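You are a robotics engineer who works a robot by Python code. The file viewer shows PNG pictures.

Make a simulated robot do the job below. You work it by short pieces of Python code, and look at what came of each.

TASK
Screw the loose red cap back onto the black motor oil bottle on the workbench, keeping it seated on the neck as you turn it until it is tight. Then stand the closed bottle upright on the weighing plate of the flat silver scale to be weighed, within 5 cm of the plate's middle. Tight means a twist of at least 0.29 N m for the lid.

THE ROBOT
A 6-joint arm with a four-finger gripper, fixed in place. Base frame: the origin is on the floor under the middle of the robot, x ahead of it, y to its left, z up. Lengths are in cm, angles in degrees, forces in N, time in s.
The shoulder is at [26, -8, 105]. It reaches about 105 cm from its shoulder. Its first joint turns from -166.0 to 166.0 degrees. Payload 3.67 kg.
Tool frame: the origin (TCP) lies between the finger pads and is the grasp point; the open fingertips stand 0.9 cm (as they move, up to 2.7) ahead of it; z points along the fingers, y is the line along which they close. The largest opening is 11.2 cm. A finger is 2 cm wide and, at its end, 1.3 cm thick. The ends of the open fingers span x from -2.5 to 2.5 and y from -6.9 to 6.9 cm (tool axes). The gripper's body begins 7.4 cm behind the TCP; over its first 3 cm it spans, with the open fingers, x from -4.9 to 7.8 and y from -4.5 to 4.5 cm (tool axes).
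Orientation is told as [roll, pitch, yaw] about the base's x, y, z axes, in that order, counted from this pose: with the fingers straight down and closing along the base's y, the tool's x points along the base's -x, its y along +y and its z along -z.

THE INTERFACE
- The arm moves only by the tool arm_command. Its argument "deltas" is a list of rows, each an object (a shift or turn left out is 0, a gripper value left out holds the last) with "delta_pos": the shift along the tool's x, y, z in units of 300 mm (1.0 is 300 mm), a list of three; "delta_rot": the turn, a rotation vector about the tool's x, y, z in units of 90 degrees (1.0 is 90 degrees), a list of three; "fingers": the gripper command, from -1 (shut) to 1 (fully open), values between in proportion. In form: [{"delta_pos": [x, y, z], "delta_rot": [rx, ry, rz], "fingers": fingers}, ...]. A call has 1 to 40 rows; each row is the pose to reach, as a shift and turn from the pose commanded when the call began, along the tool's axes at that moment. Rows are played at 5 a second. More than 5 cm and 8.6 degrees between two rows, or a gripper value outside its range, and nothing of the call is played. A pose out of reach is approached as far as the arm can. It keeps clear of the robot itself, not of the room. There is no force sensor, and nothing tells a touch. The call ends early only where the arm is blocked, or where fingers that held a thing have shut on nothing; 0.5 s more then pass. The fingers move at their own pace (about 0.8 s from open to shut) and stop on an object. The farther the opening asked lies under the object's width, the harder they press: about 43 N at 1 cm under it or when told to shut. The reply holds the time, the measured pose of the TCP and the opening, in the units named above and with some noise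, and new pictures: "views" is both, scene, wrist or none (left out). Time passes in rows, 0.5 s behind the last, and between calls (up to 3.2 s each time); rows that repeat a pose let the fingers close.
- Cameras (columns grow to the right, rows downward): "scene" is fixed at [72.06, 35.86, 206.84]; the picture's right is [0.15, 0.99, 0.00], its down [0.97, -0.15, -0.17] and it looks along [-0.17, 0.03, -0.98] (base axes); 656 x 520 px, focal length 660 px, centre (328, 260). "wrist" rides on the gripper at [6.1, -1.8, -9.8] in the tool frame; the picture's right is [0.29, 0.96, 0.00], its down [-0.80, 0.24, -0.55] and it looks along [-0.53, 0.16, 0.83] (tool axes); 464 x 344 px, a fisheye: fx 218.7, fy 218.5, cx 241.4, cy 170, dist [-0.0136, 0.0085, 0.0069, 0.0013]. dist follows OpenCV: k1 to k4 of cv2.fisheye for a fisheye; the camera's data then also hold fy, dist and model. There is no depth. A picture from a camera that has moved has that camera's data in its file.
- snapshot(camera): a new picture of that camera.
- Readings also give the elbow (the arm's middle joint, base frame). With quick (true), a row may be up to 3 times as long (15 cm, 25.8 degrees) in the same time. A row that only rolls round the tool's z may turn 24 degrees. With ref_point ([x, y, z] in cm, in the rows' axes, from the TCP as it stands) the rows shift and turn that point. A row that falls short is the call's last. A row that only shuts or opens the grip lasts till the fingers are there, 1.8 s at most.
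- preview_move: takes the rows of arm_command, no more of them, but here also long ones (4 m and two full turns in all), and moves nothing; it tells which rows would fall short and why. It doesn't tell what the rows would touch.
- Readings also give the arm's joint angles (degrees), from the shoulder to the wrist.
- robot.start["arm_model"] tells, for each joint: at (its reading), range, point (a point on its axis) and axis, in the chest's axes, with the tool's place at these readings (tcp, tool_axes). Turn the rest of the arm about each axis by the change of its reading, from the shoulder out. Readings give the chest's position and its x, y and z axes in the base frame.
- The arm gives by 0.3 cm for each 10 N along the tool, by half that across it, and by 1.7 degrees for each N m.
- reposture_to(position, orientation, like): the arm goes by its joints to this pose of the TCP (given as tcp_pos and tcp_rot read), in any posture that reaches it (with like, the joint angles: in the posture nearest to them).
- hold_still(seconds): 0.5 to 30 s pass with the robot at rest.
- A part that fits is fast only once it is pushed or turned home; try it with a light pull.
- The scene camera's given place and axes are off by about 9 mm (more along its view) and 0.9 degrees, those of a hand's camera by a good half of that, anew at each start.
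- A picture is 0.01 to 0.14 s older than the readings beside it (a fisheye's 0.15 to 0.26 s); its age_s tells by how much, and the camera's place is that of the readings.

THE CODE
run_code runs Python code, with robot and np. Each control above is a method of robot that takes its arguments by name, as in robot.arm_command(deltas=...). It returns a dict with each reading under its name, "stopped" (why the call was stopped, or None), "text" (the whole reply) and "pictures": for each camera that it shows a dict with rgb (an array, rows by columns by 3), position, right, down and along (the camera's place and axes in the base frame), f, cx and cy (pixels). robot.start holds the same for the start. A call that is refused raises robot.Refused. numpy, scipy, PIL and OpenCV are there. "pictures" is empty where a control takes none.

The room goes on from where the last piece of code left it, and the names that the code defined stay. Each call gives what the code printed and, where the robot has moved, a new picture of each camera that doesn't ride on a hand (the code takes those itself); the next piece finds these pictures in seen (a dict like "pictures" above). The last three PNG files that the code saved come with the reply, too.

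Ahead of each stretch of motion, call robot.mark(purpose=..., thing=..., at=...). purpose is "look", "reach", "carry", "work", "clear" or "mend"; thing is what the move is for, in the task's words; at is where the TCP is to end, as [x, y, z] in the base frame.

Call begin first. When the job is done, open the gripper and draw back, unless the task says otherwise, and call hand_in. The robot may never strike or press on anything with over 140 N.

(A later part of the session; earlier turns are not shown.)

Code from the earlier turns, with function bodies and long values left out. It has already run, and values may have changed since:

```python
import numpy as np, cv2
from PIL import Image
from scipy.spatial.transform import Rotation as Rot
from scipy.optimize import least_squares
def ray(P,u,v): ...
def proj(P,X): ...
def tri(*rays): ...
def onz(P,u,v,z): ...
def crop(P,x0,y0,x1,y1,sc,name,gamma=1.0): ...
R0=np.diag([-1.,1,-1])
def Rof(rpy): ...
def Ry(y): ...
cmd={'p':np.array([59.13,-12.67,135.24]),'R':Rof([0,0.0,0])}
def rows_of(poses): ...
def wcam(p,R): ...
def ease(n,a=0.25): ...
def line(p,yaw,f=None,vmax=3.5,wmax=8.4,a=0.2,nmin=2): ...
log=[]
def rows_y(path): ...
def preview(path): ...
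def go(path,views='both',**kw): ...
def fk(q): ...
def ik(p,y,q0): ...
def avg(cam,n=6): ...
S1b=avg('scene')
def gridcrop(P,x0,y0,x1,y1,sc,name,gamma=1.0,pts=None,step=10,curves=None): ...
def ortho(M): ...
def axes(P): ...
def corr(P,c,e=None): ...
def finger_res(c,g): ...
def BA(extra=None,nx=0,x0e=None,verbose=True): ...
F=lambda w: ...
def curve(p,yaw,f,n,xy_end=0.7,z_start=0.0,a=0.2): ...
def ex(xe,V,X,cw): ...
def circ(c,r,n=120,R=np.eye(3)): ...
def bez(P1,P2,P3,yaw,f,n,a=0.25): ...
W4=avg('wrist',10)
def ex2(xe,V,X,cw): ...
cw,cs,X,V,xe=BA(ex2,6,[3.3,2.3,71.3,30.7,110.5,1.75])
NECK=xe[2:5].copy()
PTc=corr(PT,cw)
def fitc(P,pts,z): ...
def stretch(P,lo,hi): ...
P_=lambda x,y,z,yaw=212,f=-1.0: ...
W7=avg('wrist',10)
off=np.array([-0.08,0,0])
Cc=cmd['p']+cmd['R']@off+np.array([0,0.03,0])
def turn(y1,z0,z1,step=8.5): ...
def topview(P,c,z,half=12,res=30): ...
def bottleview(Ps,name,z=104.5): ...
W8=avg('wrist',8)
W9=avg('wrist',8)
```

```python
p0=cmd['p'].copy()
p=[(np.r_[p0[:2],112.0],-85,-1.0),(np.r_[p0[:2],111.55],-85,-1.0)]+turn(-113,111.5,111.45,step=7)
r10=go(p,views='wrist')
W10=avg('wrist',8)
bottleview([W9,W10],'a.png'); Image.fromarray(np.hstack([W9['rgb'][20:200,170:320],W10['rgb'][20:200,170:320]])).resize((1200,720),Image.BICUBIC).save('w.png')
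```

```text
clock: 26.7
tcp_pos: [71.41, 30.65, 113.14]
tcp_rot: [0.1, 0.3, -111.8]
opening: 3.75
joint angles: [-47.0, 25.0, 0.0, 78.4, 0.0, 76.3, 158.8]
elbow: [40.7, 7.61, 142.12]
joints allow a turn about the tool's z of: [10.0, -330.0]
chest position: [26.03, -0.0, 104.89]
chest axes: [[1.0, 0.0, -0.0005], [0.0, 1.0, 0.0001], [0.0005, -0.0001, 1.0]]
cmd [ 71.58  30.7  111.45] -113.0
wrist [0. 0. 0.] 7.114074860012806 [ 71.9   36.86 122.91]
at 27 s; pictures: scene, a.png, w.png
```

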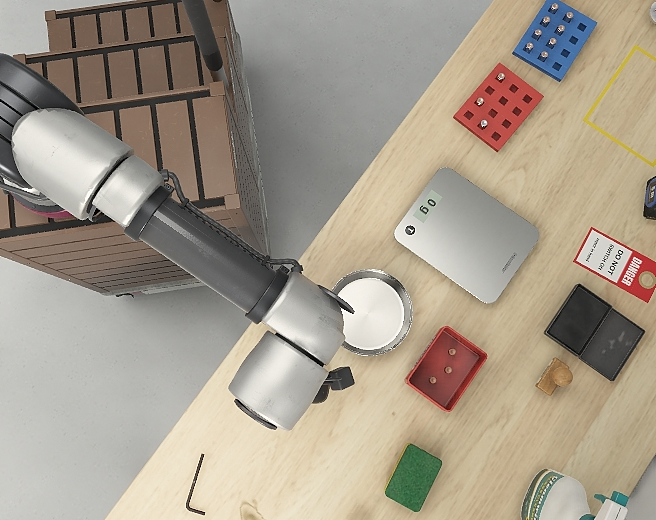

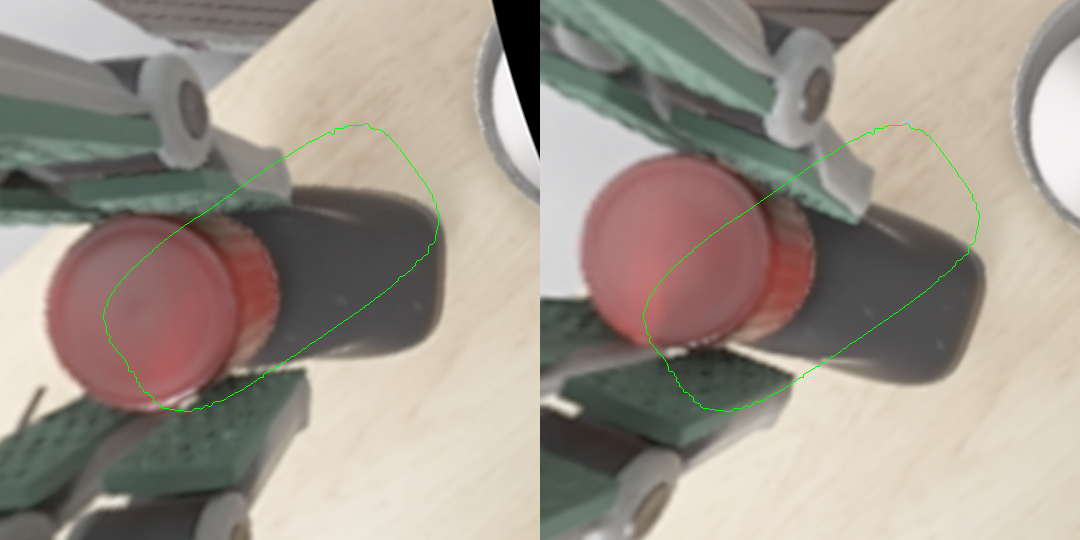

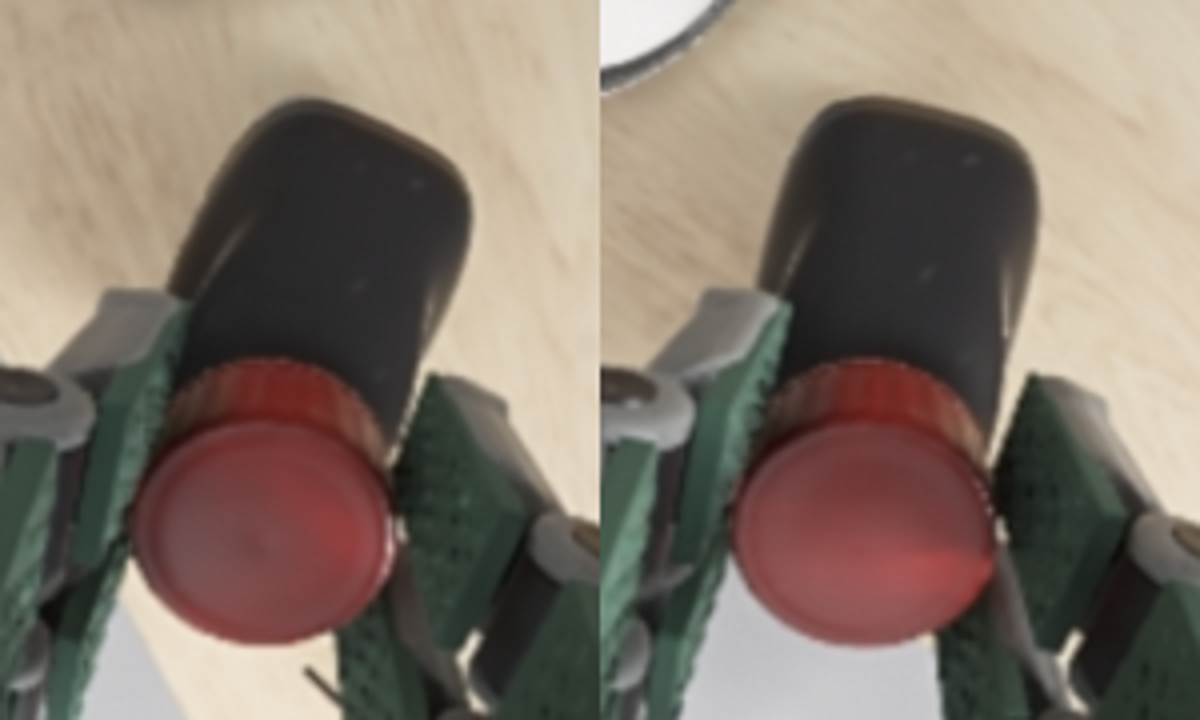

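```python
SC=corr(S1b,cs)
ref=topview(SC,(50.5,64.5),91.6,16,25); 
hsv=cv2.cvtColor(ref,cv2.COLOR_RGB2HSV); m=((hsv[...,1]<28)).astype(np.uint8); m=cv2.morphologyEx(m,cv2.MORPH_OPEN,np.ones((5,5)))
n,lab=cv2.connectedComponents(m); cn=max(cv2.findContours((lab==lab[400,400]).astype(np.uint8),cv2.RETR_EXTERNAL,cv2.CHAIN_APPROX_NONE)[0],key=cv2.contourArea)
rc=cv2.minAreaRect(cn); SCALE=np.array([50.5+(rc[0][1]-400)/25,64.5+(rc[0][0]-400)/25]); print(SCALE,np.array(rc[1])/25,rc[2])
cv2.drawContours(ref,[cv2.boxPoints(rc).astype(int)],-1,(255,0,0),1); Image.fromarray(ref).save('a.png')
def Rt_(yaw,t): return Ry(yaw)@Rot.from_euler('y',t,degrees=True).as_matrix()
print(Rt_(-112,25)[:,2])
def ikR(p,R,q0):
    def f(x):
        q=np.r_[x[:2],0,x[2:]]; a,b,_=fk(q); return np.r_[a-p,Rot.from_matrix(b@R.T).as_rotvec()*30]
    o=least_squares(f,np.delete(q0,2)); x=o.x; return np.r_[x[:2],0,x[2:]],round(float(np.abs(o.fun).max()),2)
q0=np.array(r10['joint angles'])
T=SCALE+[0.5,0.5]
print(ikR([71.2,30,113],Rt_(-112,25),q0))
for yaw in (-95,-85,-75):
    for z in (115,122): print(yaw,z,ikR([T[0],T[1]-.8,z],Rt_(yaw,25),q0))
print('upright hand:',robot.preview_move(deltas=rows_of([(cmd['p']+[0,0,8],Ry(-113),None),(np.r_[SCALE,115.0],Ry(-80),None)]))['text'])
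print('leaning hand:',robot.preview_move(deltas=rows_of([([71.2,30,113],Rt_(-112,25),None),([71.2,30,122],Rt_(-108,25),None),(np.r_[T,121],Rt_(-88,25),None),(np.r_[T,115.0],Rt_(-88,25),None)]))['text'])
print('pan rim',tri(ray(SC,368.5,311.5),ray(corr(W4,cw),143,52)))
```

```text
[50.47 64.74] [21.82 16.86] 45.15612030029297
[ 0.16  0.39 -0.91]
(array([-42.32,  13.68,   0.  ,  96.36,  14.26,  48.07, 146.8 ]), 0.0)
-95 115 (array([-74.77,  37.3 ,   0.  ,  57.54,   4.95,  60.61, 168.27]), 0.0)
-95 122 (array([-74.78,  38.89,   0.  ,  44.07,   4.52,  72.44, 169.34]), 0.0)
-85 115 (array([-73.27,  38.63,   0.  ,  54.26,  10.03,  64.04, 155.7 ]), 0.0)
-85 122 (array([-73.29,  40.65,   0.  ,  40.  ,   9.28,  76.11, 157.89]), 0.0)
-75 115 (array([-71.87,  40.61,   0.  ,  49.92,  14.35,  68.76, 144.09]), 0.0)
-75 122 (array([-71.89,  43.46,   0.  ,  33.99,  13.5 ,  81.46, 147.36]), 0.0)
upright hand: would fall short: row 2 (row 2: the arm is stretched; short by 5.7 cm and 5.0 degrees; no clear posture reaches the last pose from here; it does with the tool turned by [30.0, 5.0, 0.0] degrees about the base axes)
leaning hand: every row is in reach
pan rim (array([61.59, 45.15, 91.82]), [np.float64(0.03048521091034211), np.float64(0.030485210910353375)])
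at 27 s; pictures: scene, a.png
```

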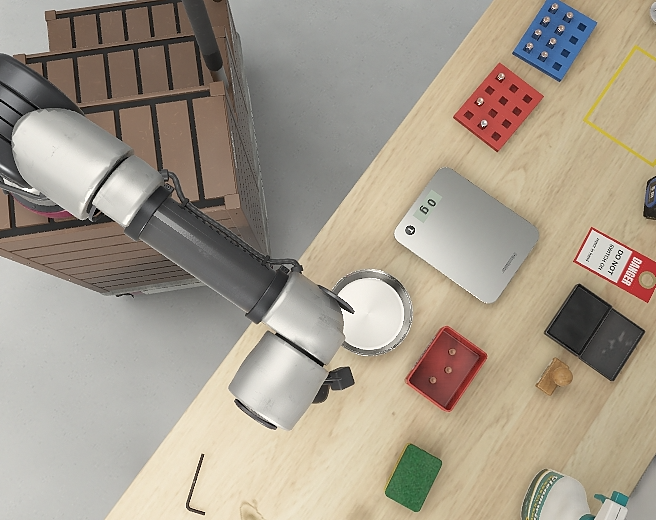

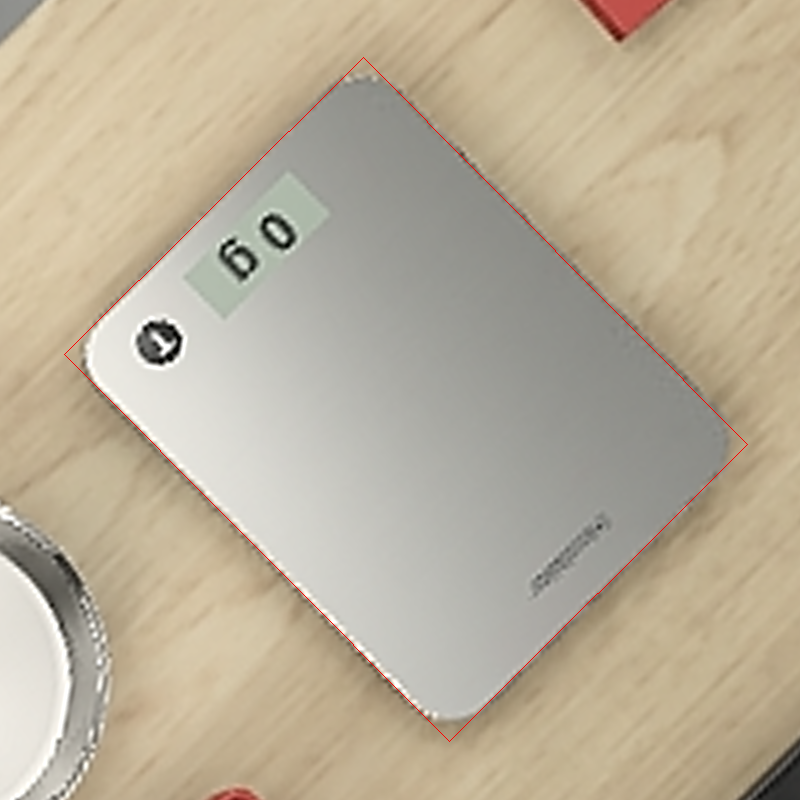

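```python
def goR(poses,views='both',**kw):
    r=robot.arm_command(deltas=rows_of(poses),views=views,**kw); print(r['text'])
    if r['stopped'] is None: cmd.update(p=np.array(poses[-1][0],float),R=poses[-1][1])
    else: print('STOPPED',r['stopped'])
    r['cmd']=dict(cmd); log.append(r); print('cmd',cmd['p'],Rot.from_matrix(cmd['R']@R0.T).as_euler('xyz',degrees=True))
    return r
G=np.array([0,0,1.95]); CAPC=np.array([71.56,30.66,113.0-2.0])
def hold(c,yaw,t,f): R=Rt_(yaw,t); return (np.array(c)-R@G,R,f)
pz=np.array([71.56,30.66,113.0])
poses=[(np.array([71.57,30.68,112.3]),Ry(-112.5),-1.0),(pz,Ry(-112),-1.0),(pz,Ry(-112),F(5.2))]
poses+=[hold(CAPC,-112,t,F(5.2)) for t in (5,12.5,20,25)]+[hold(CAPC,-112,25,-1.0)]
robot.mark(purpose='reach',thing='closed motor oil bottle',at=poses[-1][0].round(1).tolist())
r11=goR(poses)
W11=avg('wrist',8); Image.fromarray(W11['rgb']).resize((1392,1032),Image.BICUBIC).save('w.png')
```

```text
clock: 30.1
tcp_pos: [71.2, 29.95, 113.08]
tcp_rot: [0.1, 24.9, -112.2]
opening: 3.92
joint angles: [-42.5, 13.3, 0.0, 96.8, 14.0, 47.9, 147.1]
elbow: [36.35, 1.22, 145.46]
joints allow a turn about the tool's z of: [20.0, -320.0]
chest position: [26.07, 0.01, 104.89]
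chest axes: [[1.0, 0.0, -0.0014], [0.0, 1.0, -0.0003], [0.0014, 0.0003, 1.0]]
cmd [ 71.25  29.9  112.77] [   0.   25. -112.]
wrist [0. 0. 0.] 4.832319078552234 [ 69.95  31.76 124.46]
at 30 s; pictures: scene, w.png
```

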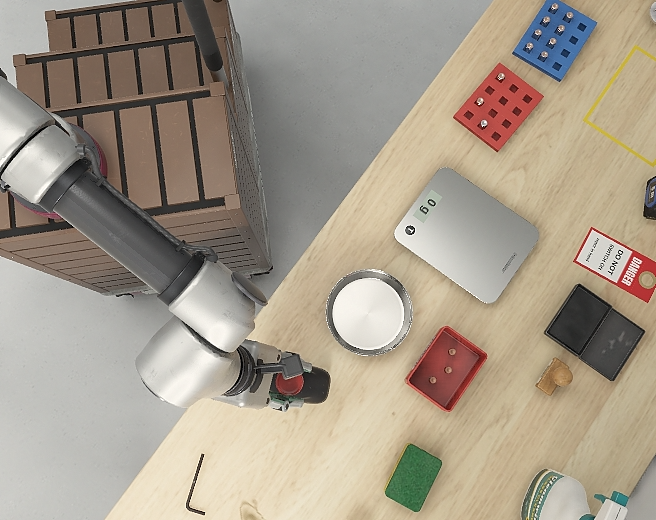

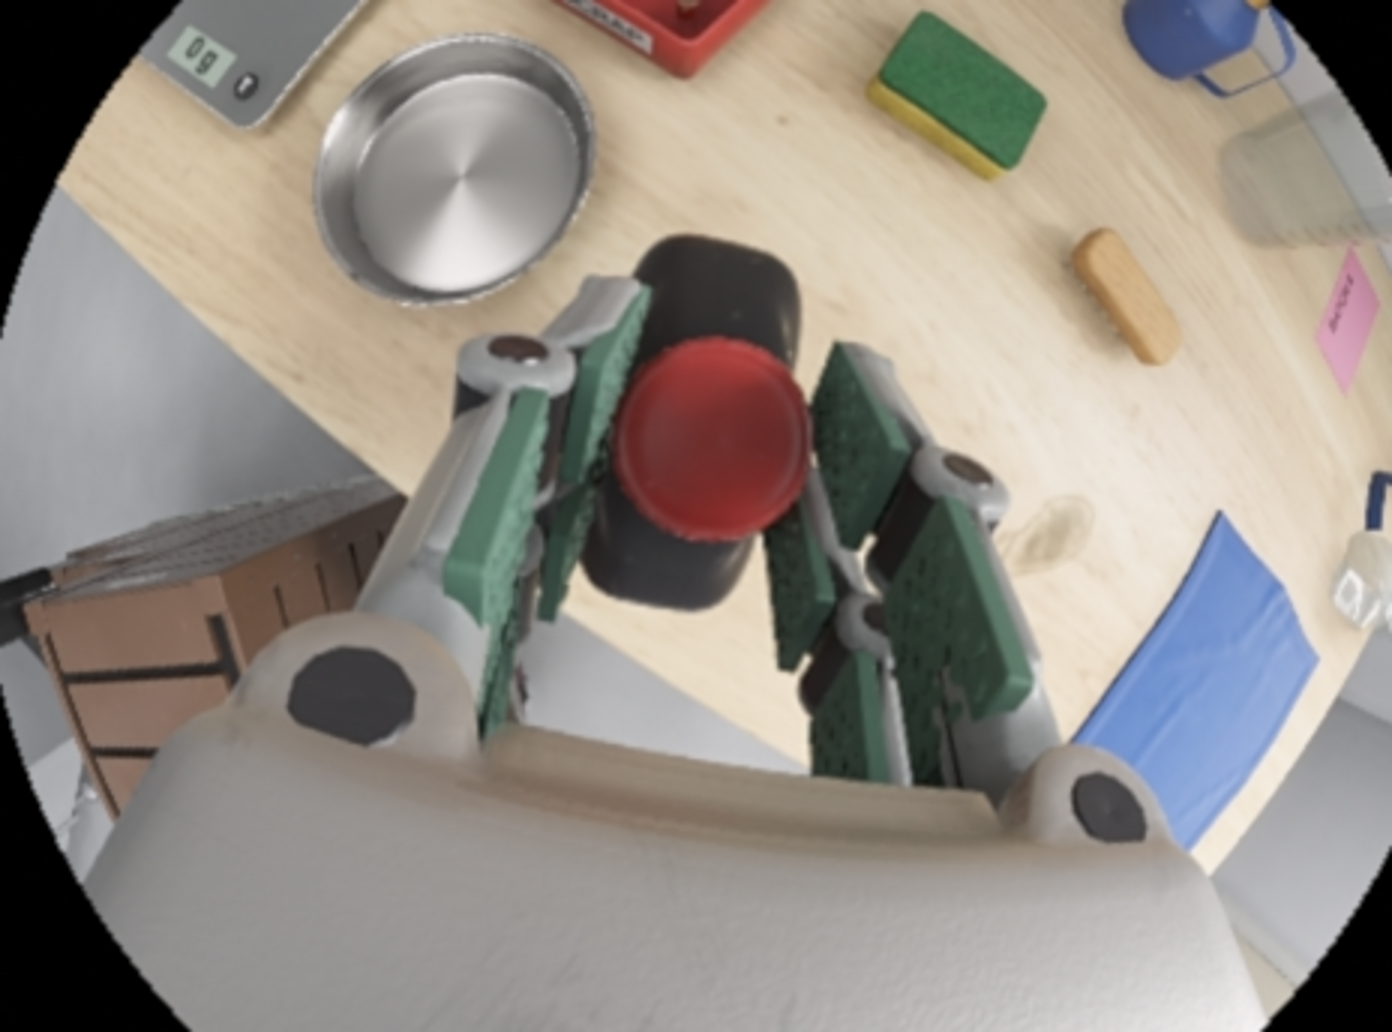

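```python
END=np.array([T[0]+0.1,T[1],CAPC[2]+1.82])
robot.mark(purpose='carry',thing='closed motor oil bottle',at=hold(END,-88,25,-1)[0].round(1).tolist())
poses=[hold(CAPC+np.array([-0.4*s*s,0.6*s*s,5.0*s]),-112,25,-1.0) for s in ease(5,0.4)]
r12=goR(poses); C12=CAPC+[-.4,.6,5]
W12=avg('wrist',8); Image.fromarray(np.hstack([W11['rgb'][50:230,160:320],W12['rgb'][50:230,160:320]])).resize((1280,720),Image.BICUBIC).save('w.png')
# pan rim height from its outline in two views
rimS=[(324.8,313),(368,268),(412.5,312),(368,356.3)]; rimW=[(104.5,58),(155,11),(198.5,45),(140,101),(182,85),(120,26)]
o=least_squares(lambda x:[np.linalg.norm(onz(P,*uv,x[2])[:2]-x[:2])-x[3] for P,L in ((SC,rimS),(corr(W11,cw),rimW)) for uv in L],[61,45,93,7.5]); print('pan',o.x,o.fun)
```

```text
clock: 31.9
tcp_pos: [70.72, 30.34, 117.96]
tcp_rot: [0.0, 24.8, -112.1]
opening: 0.01
joint angles: [-43.1, 11.6, 0.0, 91.5, 12.5, 54.7, 150.0]
elbow: [35.1, 0.51, 145.93]
joints allow a turn about the tool's z of: [20.0, -320.0]
chest position: [26.08, 0.02, 104.89]
chest axes: [[1.0, 0.0, -0.0014], [0.0, 1.0, -0.0004], [0.0014, 0.0004, 1.0]]
stopped in row 5: the held thing left the tool; the commanded pose is now the measured one
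STOPPED stopped in row 5: the held thing left the tool; the commanded pose is now the measured one
cmd [ 71.25  29.9  112.77] [   0.   25. -112.]
wrist [0. 0. 0.] 6.071255033766093 [ 69.57  32.21 129.51]
pan [61.8  45.04 93.56  7.58] [ 0.03  0.09 -0.06  0.01 -0.1  -0.08  0.02 -0.13  0.07  0.14]
at 32 s; pictures: scene, w.png
```

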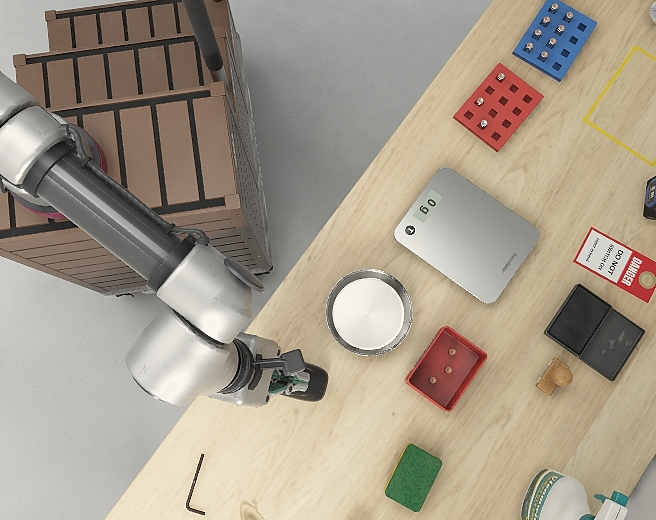

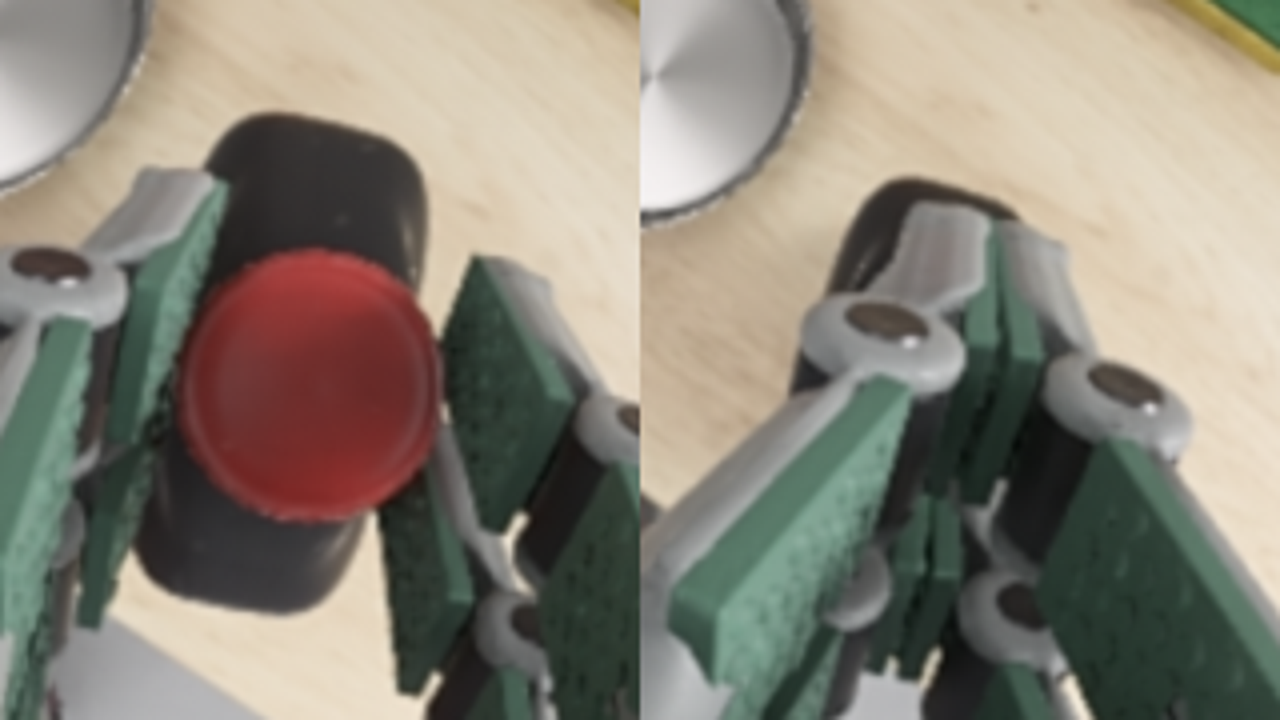

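```python
S12=avg('scene',4); W12=avg('wrist',10); S11=r11['pictures']['scene']
im=np.hstack([S11['rgb'][340:425,255:345],S12['rgb'][340:425,255:345]]); im=(255*(im/255.)**0.7).astype(np.uint8)
Image.fromarray(im).resize((1440,680),Image.BICUBIC).save('a.png')
Image.fromarray(W12['rgb']).resize((1392,1032),Image.BICUBIC).save('w.png')
gridcrop(W11,180,90,300,215,9,'b.png',0.55)
```

```text
scene [0. 0. 0.] 0.602962085071302 [ 72.06  35.86 206.84]
wrist [0. 0. 0.] 5.941292607325103 [ 69.57  32.21 129.51]
at 32 s; pictures: a.png, w.png, b.png
```

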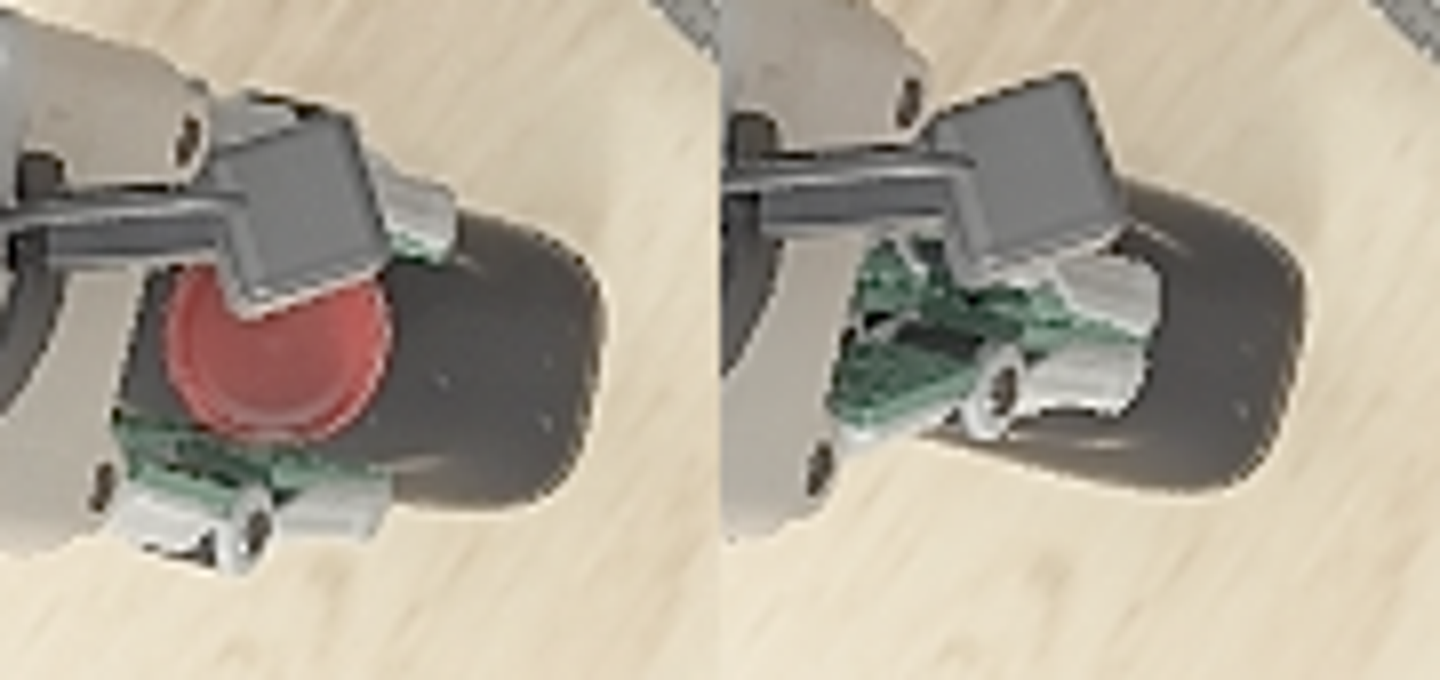

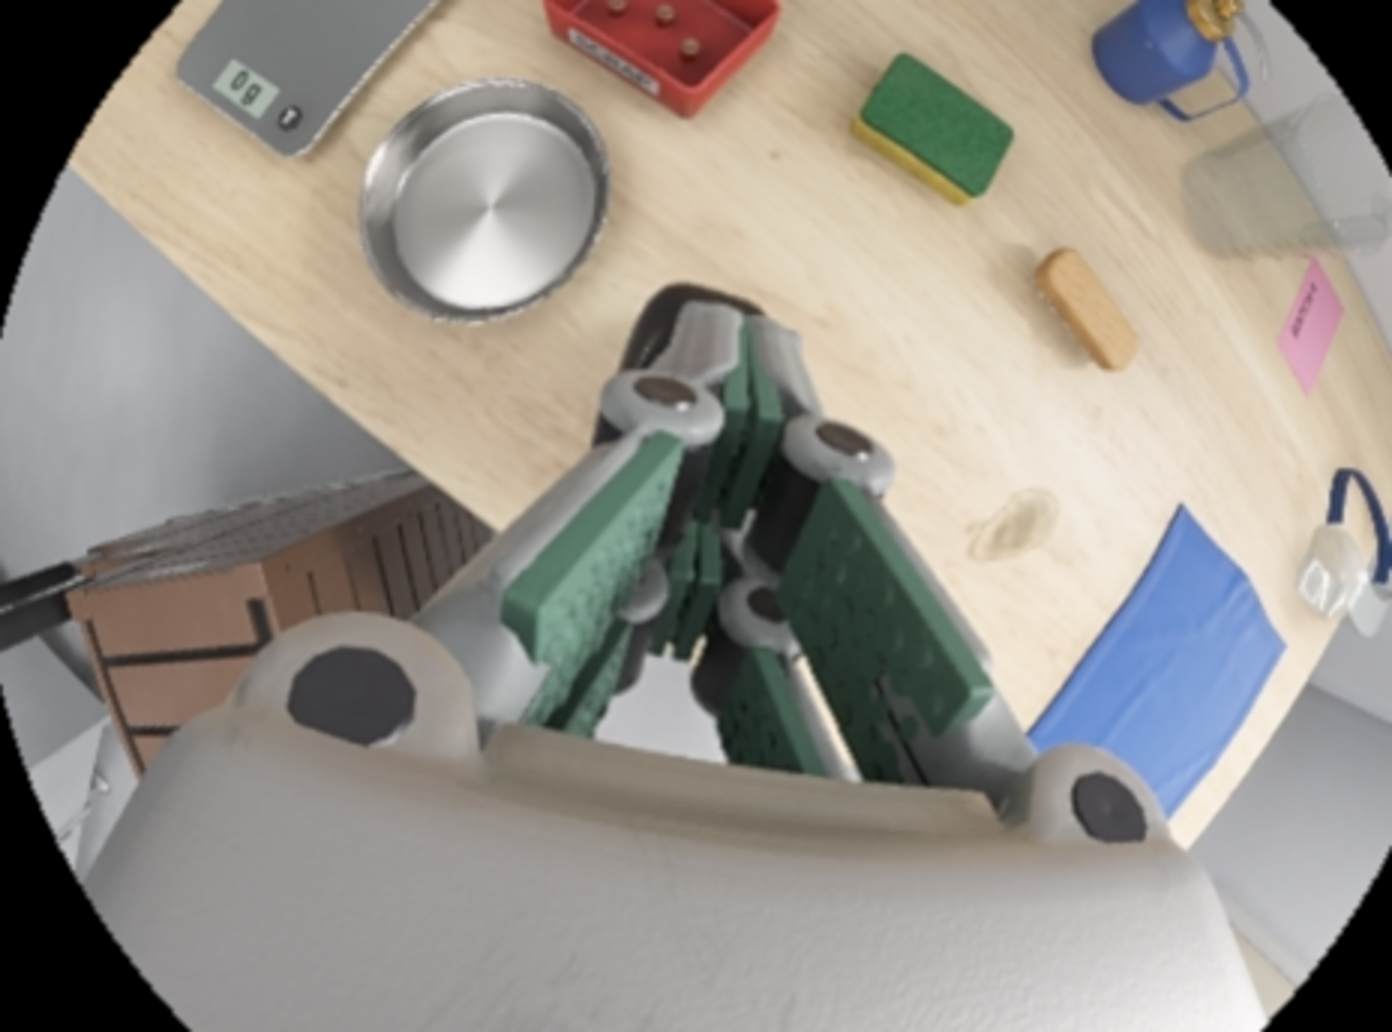

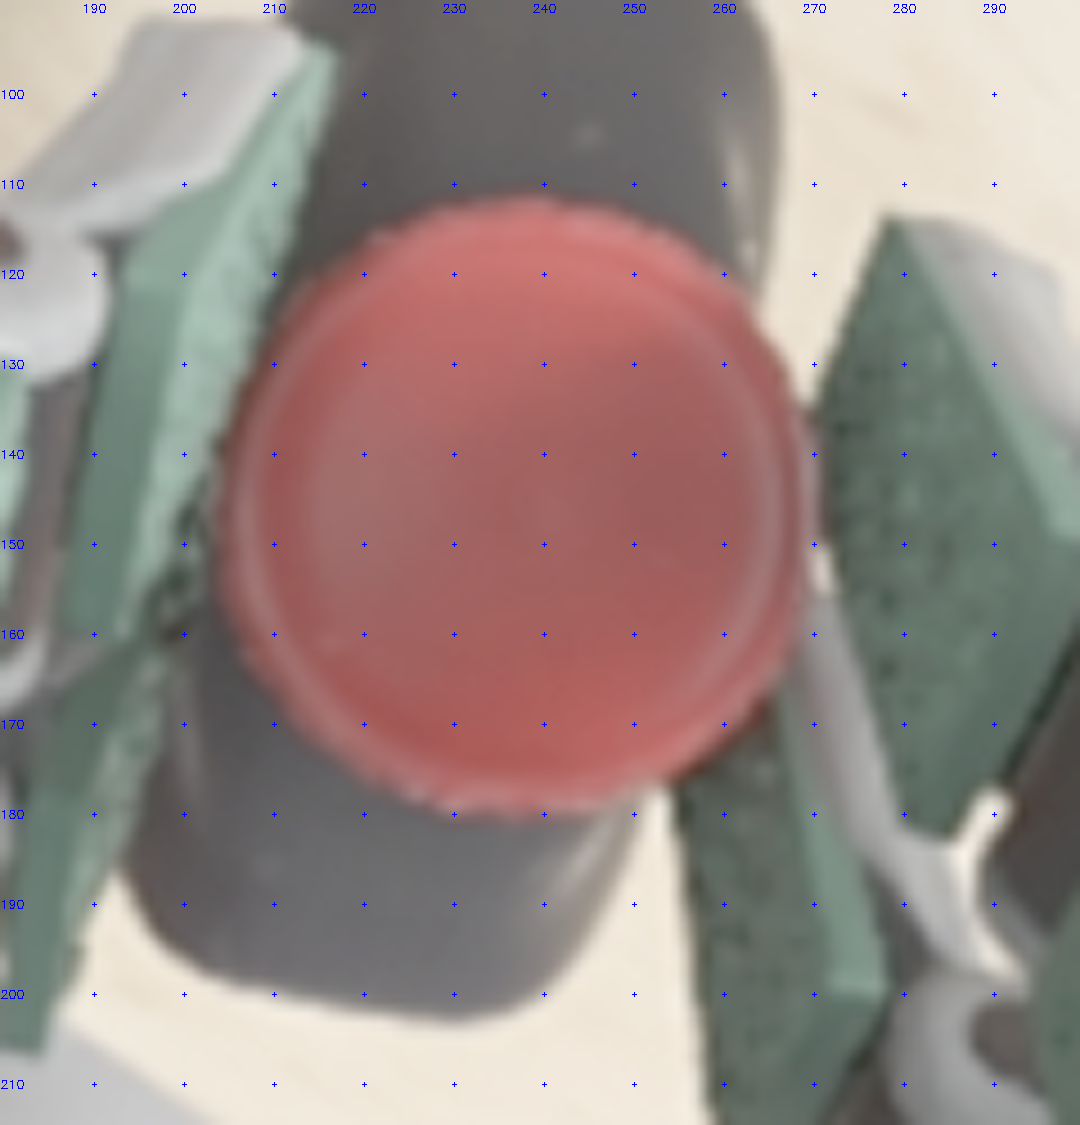

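```python
cmd.update(p=np.array(r12['tcp_pos']),R=Rof(r12['tcp_rot']))
def onx(P,u,v,x):
    o,d=ray(P,u,v); return o+d*(x-o[0])/d[0]
print('prox pad 6.6:',onx(PTc,146.5,186,2.46),onx(PTc,345.5,227,2.46),onx(PTc,149,125,2.46),onx(PTc,339,175,2.46))
print('prox pad 11.2:',onx(PTc,113,181,2.46),onx(PTc,366,234,2.46))
print('prox pad 3.75:',onx(PTc,163,190,2.46),onx(PTc,335,225,2.46))
# bottle pose: match the first outline to what shows now
def outline(P,z=104.5):
    ref=topview(corr(P,cs),NECK,z,9,30); m=((ref.astype(int).sum(2)<330)).astype(np.uint8)
    cn=max(cv2.findContours(m,cv2.RETR_EXTERNAL,cv2.CHAIN_APPROX_NONE)[0],key=cv2.contourArea)[:,0,::-1]/30.-9
    return cn,ref
c0,_=outline(S1b); rc=cv2.minAreaRect(c0.astype(np.float32)); print(rc)
M=cv2.moments(c0.astype(np.float32)); az0=np.degrees(0.5*np.arctan2(2*M['mu11'],M['mu20']-M['mu02']))%180; cen0=np.array([M['m10'],M['m01']])/M['m00']; print(az0,cen0)
from scipy.spatial import cKDTree
kd=cKDTree(c0)
def pose_of(P,az=72):
    c1,ref=outline(P); u=np.array([np.cos(np.radians(az)),np.sin(np.radians(az))]); w=np.array([u[1],-u[0]])
    c1=c1[(c1@u>3.3)|((c1@w>2.2)&(c1@u>(0 if P is S12 else 3)))]
    def f(x):
        a=np.radians(az0-x[2]); Rm=np.array([[np.cos(a),-np.sin(a)],[np.sin(a),np.cos(a)]]); return kd.query((c1-x[:2])@Rm.T)[0]
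    o=least_squares(f,[0,0,az],loss='soft_l1',f_scale=0.05,x_scale=[1,1,10],diff_step=None); return o.x,np.median(o.fun)
print(pose_of(S11),pose_of(S12))
u0=np.array([np.cos(np.radians(az0)),np.sin(np.radians(az0))]); hh=c0@u0; ww=c0@[u0[1],-u0[0]]
print([(h,round(np.ptp(ww[abs(hh-h)<.1]),2)) for h in (-5.5,-5,-4,-3,-2,0,2,4,5)])
for t in (55,60,65,70):
    q=np.array(r12['joint angles']); yaw=-110; u=np.array([np.cos(np.radians(yaw+180)),np.sin(np.radians(yaw+180)),0])
    pg=np.array([71.1,30.4,102])-1.3*u
    for s in np.linspace(0,1,11)[1:]:
        q,e=ikR(cmd['p']+(pg-cmd['p'])*s,Rt_(yaw,25+(t-25)*s),q)
    print(t,'grasp',q,e)
    for yaw2 in (-110,-90,-75):
        q2=q.copy(); u2=np.array([np.cos(np.radians(yaw2+180)),np.sin(np.radians(yaw2+180)),0]); pe=np.r_[T,103.8]-1.3*u2; mn=99
        for s in np.linspace(0,1,13)[1:]:
            q2,e=ikR(pg+(pe-pg)*s+[0,0,7*np.sin(np.pi*s)**.5],Rt_(yaw+(yaw2-yaw)*s,t),q2); mn=min(mn,abs(q2[5]))
        print('   ',yaw2,q2,e,'min j6',round(mn,1))
```

```text
prox pad 6.6: [ 2.46 -2.7  -6.11] [ 2.46  2.72 -6.12] [ 2.46 -3.79 -3.05] [ 2.46  3.74 -3.13]
prox pad 11.2: [ 2.46 -3.54 -6.25] [ 2.46  3.49 -6.3 ]
prox pad 3.75: [ 2.46 -2.29 -6.1 ] [ 2.46  2.33 -6.1 ]
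((-0.05870223045349121, 0.025356769561767578), (5.676936626434326, 11.689777374267578), 34.65131759643555)
124.91868645603101 [-0.07  0.05]
(array([ 0.05,  0.01, 71.85]), np.float64(0.023887907100252105)) (array([-0.65, -0.2 , 66.29]), np.float64(0.024765538664768123))
[(-5.5, np.float64(3.86)), (-5, np.float64(4.64)), (-4, np.float64(5.24)), (-3, np.float64(5.51)), (-2, np.float64(5.61)), (0, np.float64(5.64)), (2, np.float64(5.65)), (4, np.float64(5.36)), (5, np.float64(4.84))]
55 grasp [-26.51  18.83   0.   115.11  89.92  34.33  61.53] 0.0
    -110 [-66.71  31.67   0.    94.17 142.99   2.43  35.13] 0.56 min j6 1.1
    -90 [-67.03  33.42   0.    86.26  68.66  20.08  98.91] 0.0 min j6 20.1
    -75 [-62.9   37.01   0.    79.72  66.49  36.81  91.1 ] 0.0 min j6 32.8
60 grasp [-23.91  20.05   0.   117.26  99.31  39.22  50.59] 0.0
    -110 [-65.05  31.69   0.    98.43 156.69  10.89  20.45] 0.0 min j6 5.0
    -90 [-64.29  33.67   0.    88.27  88.24  22.09  78.36] 0.0 min j6 22.1
    -75 [-61.03  37.36   0.    81.53  77.19  38.08  80.35] 0.0 min j6 35.3
65 grasp [-21.75  21.64   0.   119.31 106.66  44.9   41.75] 0.0
    -110 [-64.6   32.17   0.   102.66 165.74  20.3   11.11] 0.0 min j6 16.4
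    -90 [-61.81  34.26   0.    91.04 105.25  26.35  60.31] 0.0 min j6 25.9
    -75 [-59.26  38.02   0.    83.36  87.22  40.54  70.2 ] 0.0 min j6 38.6
70 grasp [-20.01  23.61   0.   121.09 112.3   51.08  34.68] 0.0
    -110 [-64.42  33.08   0.   105.38 169.06  28.81   7.69] 0.0 min j6 25.5
    -90 [-59.98  35.2    0.    93.92 117.8   32.12  46.91] 0.0 min j6 31.3
    -75 [-57.68  38.99   0.    85.12  96.11  44.02  61.18] 0.0 min j6 42.6
at 32 s; pictures: none, as the robot has not moved
```

```python
B=np.array([70.75,30.4]); azb=67.0
U=lambda az: np.array([np.cos(np.radians(az)),np.sin(np.radians(az))])
def side(c,az,h,z,t,f): return (np.r_[np.array(c)-h*U(az),z],Rt_(az-180,t),f)
poses=[side(B,67.9+(azb-67.9)*s,3*s,117.96-5*s*s,24.8+(48-24.8)*s,1.0) for s in ease(8,0.3)]
rest=[side(B,azb,3-1.4*s*s,112.96-11.46*s,48+17*s,1.0) for s in ease(8,0.3)]
print(robot.preview_move(deltas=rows_of(poses+rest+[side(B,azb+3,1.6,109,65,-1),side(T,98,1.6,109,65,-1),side(T,98,1.6,103.2,65,-1)]))['text'])
robot.mark(purpose='mend',thing='closed motor oil bottle',at=rest[-1][0].round(1).tolist())
r13=goR(poses)
W13=avg('wrist',8); S13=avg('scene',3); Image.fromarray(W13['rgb']).resize((1392,1032),Image.BICUBIC).save('w.png'); crop(S13,230,330,350,430,8,'a.png',0.7)
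```

```text
every row is in reach
clock: 33.9
tcp_pos: [69.73, 27.65, 113.14]
tcp_rot: [0.0, 48.2, -113.1]
opening: 11.19
joint angles: [-34.0, 5.5, 0.0, 110.6, 51.4, 31.3, 109.6]
elbow: [32.69, -3.48, 146.8]
joints allow a turn about the tool's z of: [60.0, -280.0]
chest position: [26.08, 0.0, 104.89]
chest axes: [[1.0, 0.0, -0.0014], [0.0, 1.0, -0.0002], [0.0014, 0.0002, 1.0]]
cmd [ 69.58  27.64 112.96] [   0.   48. -113.]
wrist [0. 0. 0.] 4.992831944199152 [ 66.71  25.41 124.09]
scene [0. 0. 0.] 0.537509475176426 [ 72.06  35.86 206.84]
at 34 s; pictures: scene, w.png, a.png
```

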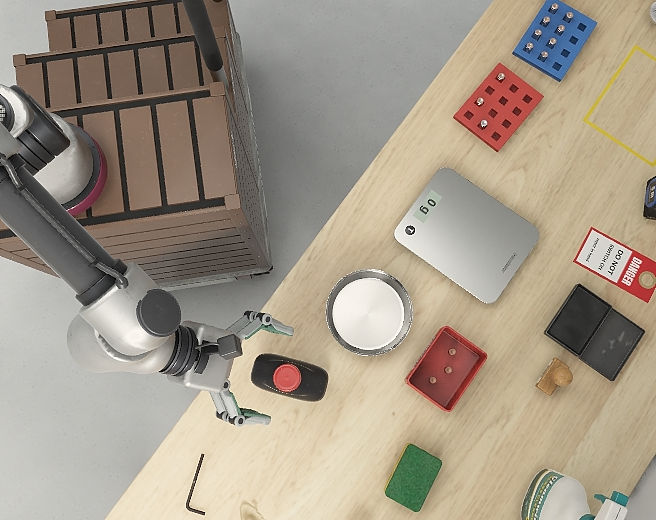

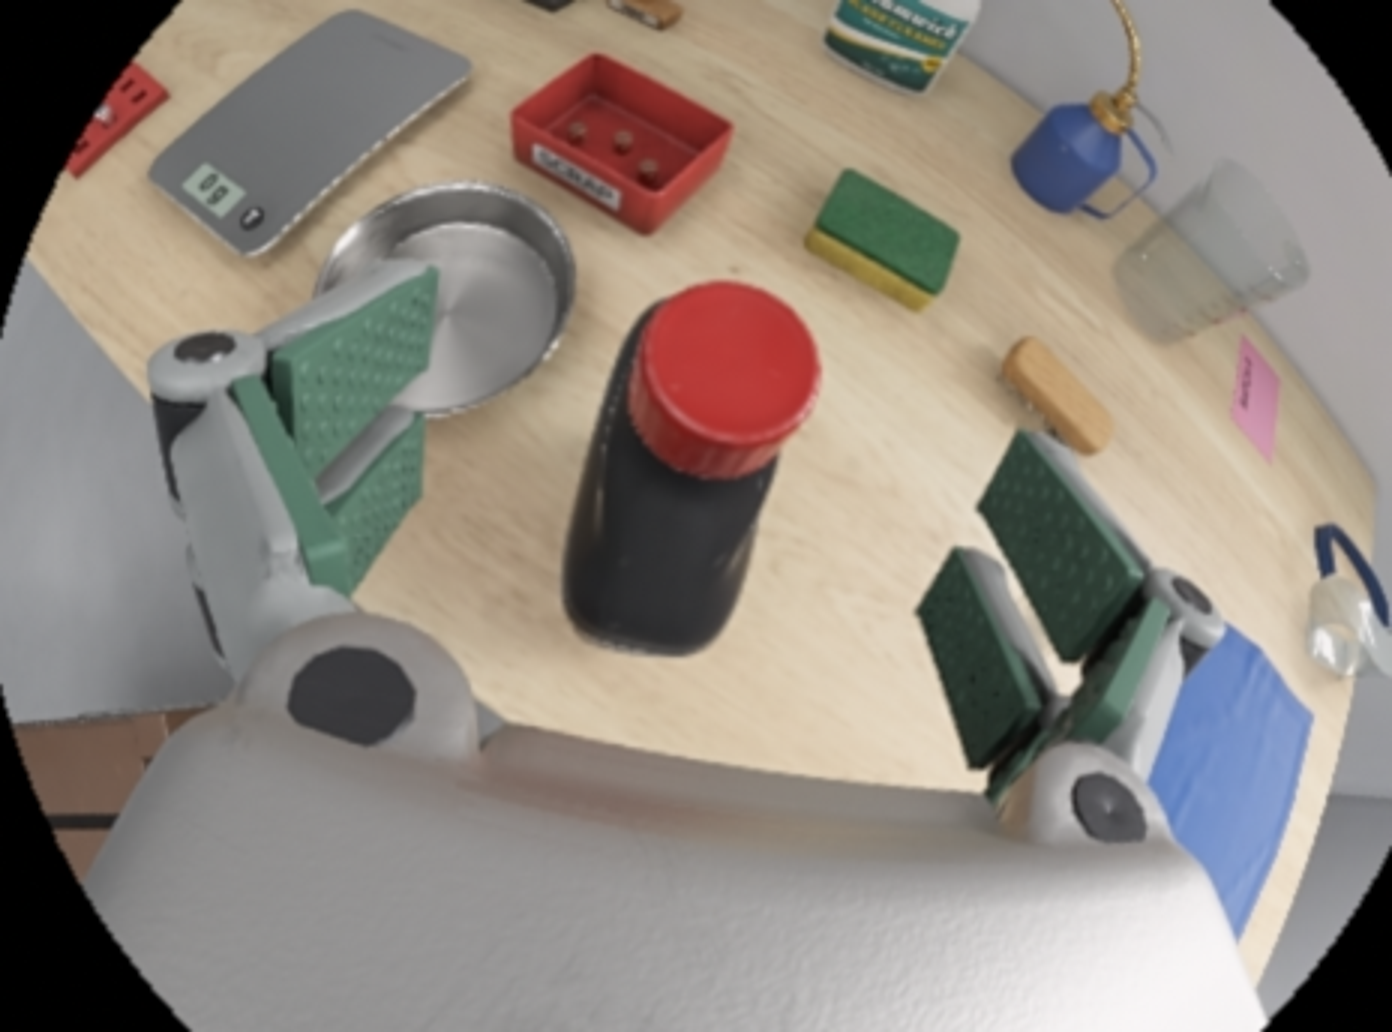

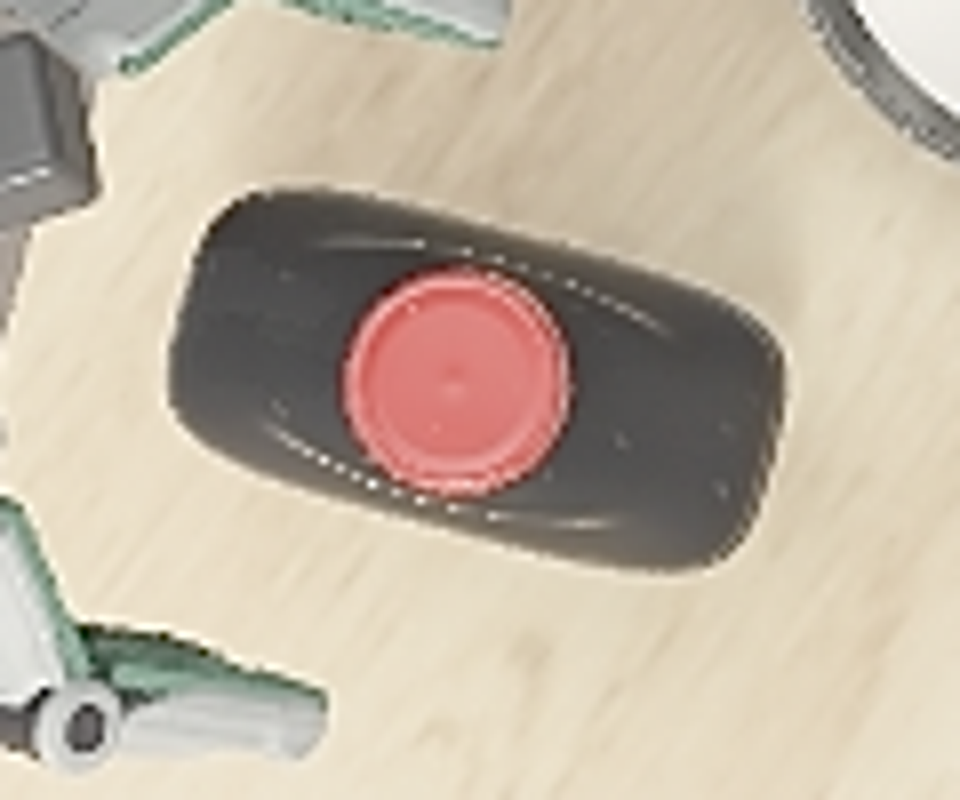

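```python
c1,_=outline(S13); M=cv2.moments(c1.astype(np.float32)); az1=np.degrees(0.5*np.arctan2(2*M['mu11'],M['mu20']-M['mu02']))%180; cen1=np.array([M['m10'],M['m01']])/M['m00']+NECK[:2]; print(az1,cen1,M['m00'],onz(corr(S13,cs),286.6,377.1,112.2))
ims=[]
for P,c,az in ((W10,(71.45,30.62),71.85),(W11,(71.45,30.62),71.85),(W13,cen1+[.05,-.05],az1)):
    im=topview(corr(P,cw),c,112.15,2.5,100); g=im[...,1].astype(np.float32); g=np.clip((g-cv2.GaussianBlur(g,(0,0),18))*14+128,0,255).astype(np.uint8)
    g=cv2.warpAffine(g,cv2.getRotationMatrix2D((250,250),90-az,1),(500,500)); ims.append(g)
Image.fromarray(np.hstack(ims)).save('a.png')
```

```text
66.50164053491544 [70.72 30.44] 60.40944430001919 [ 70.77  30.46 112.2 ]
at 34 s; pictures: a.png
```

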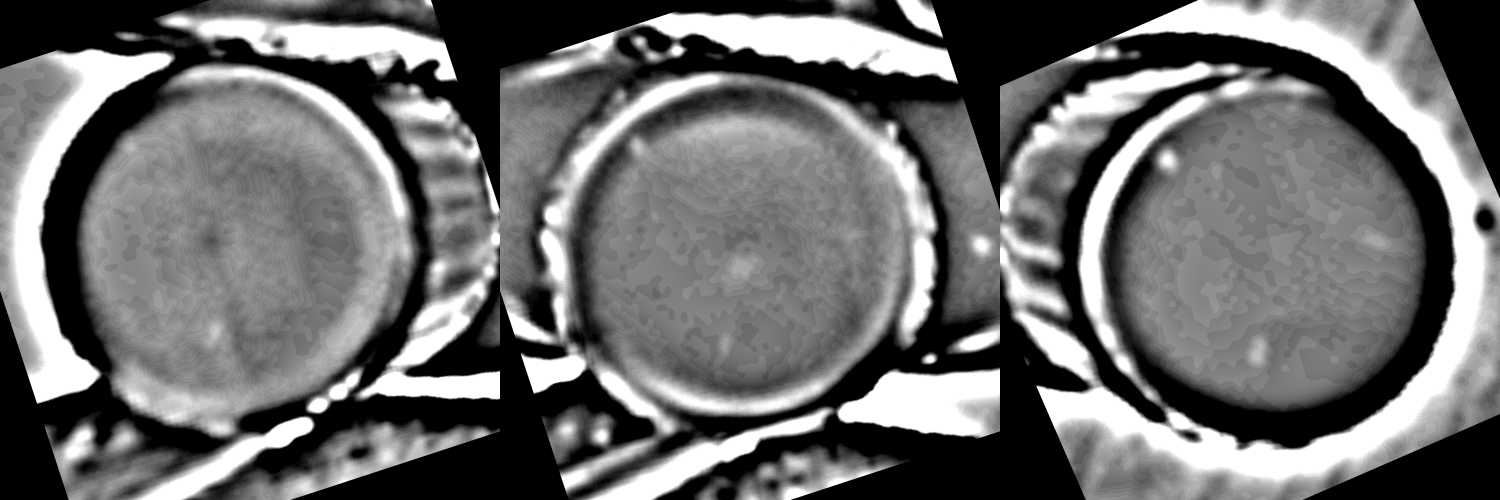

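```python
B2=np.array([70.68,30.45]); az2=66.6
rest=[side(B+(B2-B)*s,azb+(az2-azb)*s,3-1.4*s**3,112.96-11.56*s,48+17*min(1,s*1.1),1.0) for s in ease(8,0.3)]
rest.append((rest[-1][0],rest[-1][1],-1.0))
robot.mark(purpose='reach',thing='closed motor oil bottle',at=rest[-1][0].round(1).tolist())
r14=goR(rest)
W14=avg('wrist',8); S14=avg('scene',3); Image.fromarray(W14['rgb']).resize((1392,1032),Image.BICUBIC).save('w.png'); crop(S14,230,330,350,430,8,'a.png',0.7)
```

```text
clock: 37.4
tcp_pos: [70.32, 29.05, 101.6]
tcp_rot: [-0.1, 64.9, -113.6]
opening: 5.68
joint angles: [-22.2, 20.7, 0.0, 122.2, 112.4, 43.2, 38.0]
elbow: [43.16, -0.97, 143.23]
joints allow a turn about the tool's z of: [130.0, -210.0]
chest position: [26.08, -0.01, 104.89]
chest axes: [[1.0, 0.0, -0.0015], [0.0, 1.0, -0.0001], [0.0015, 0.0001, 1.0]]
cmd [ 70.04  28.98 101.4 ] [   0.    65.  -113.4]
wrist [0. 0. 0.] 4.393053367625698 [ 66.2   24.02 111.31]
scene [0. 0. 0.] 0.5368604241652497 [ 72.06  35.86 206.84]
at 37 s; pictures: scene, w.png, a.png
```

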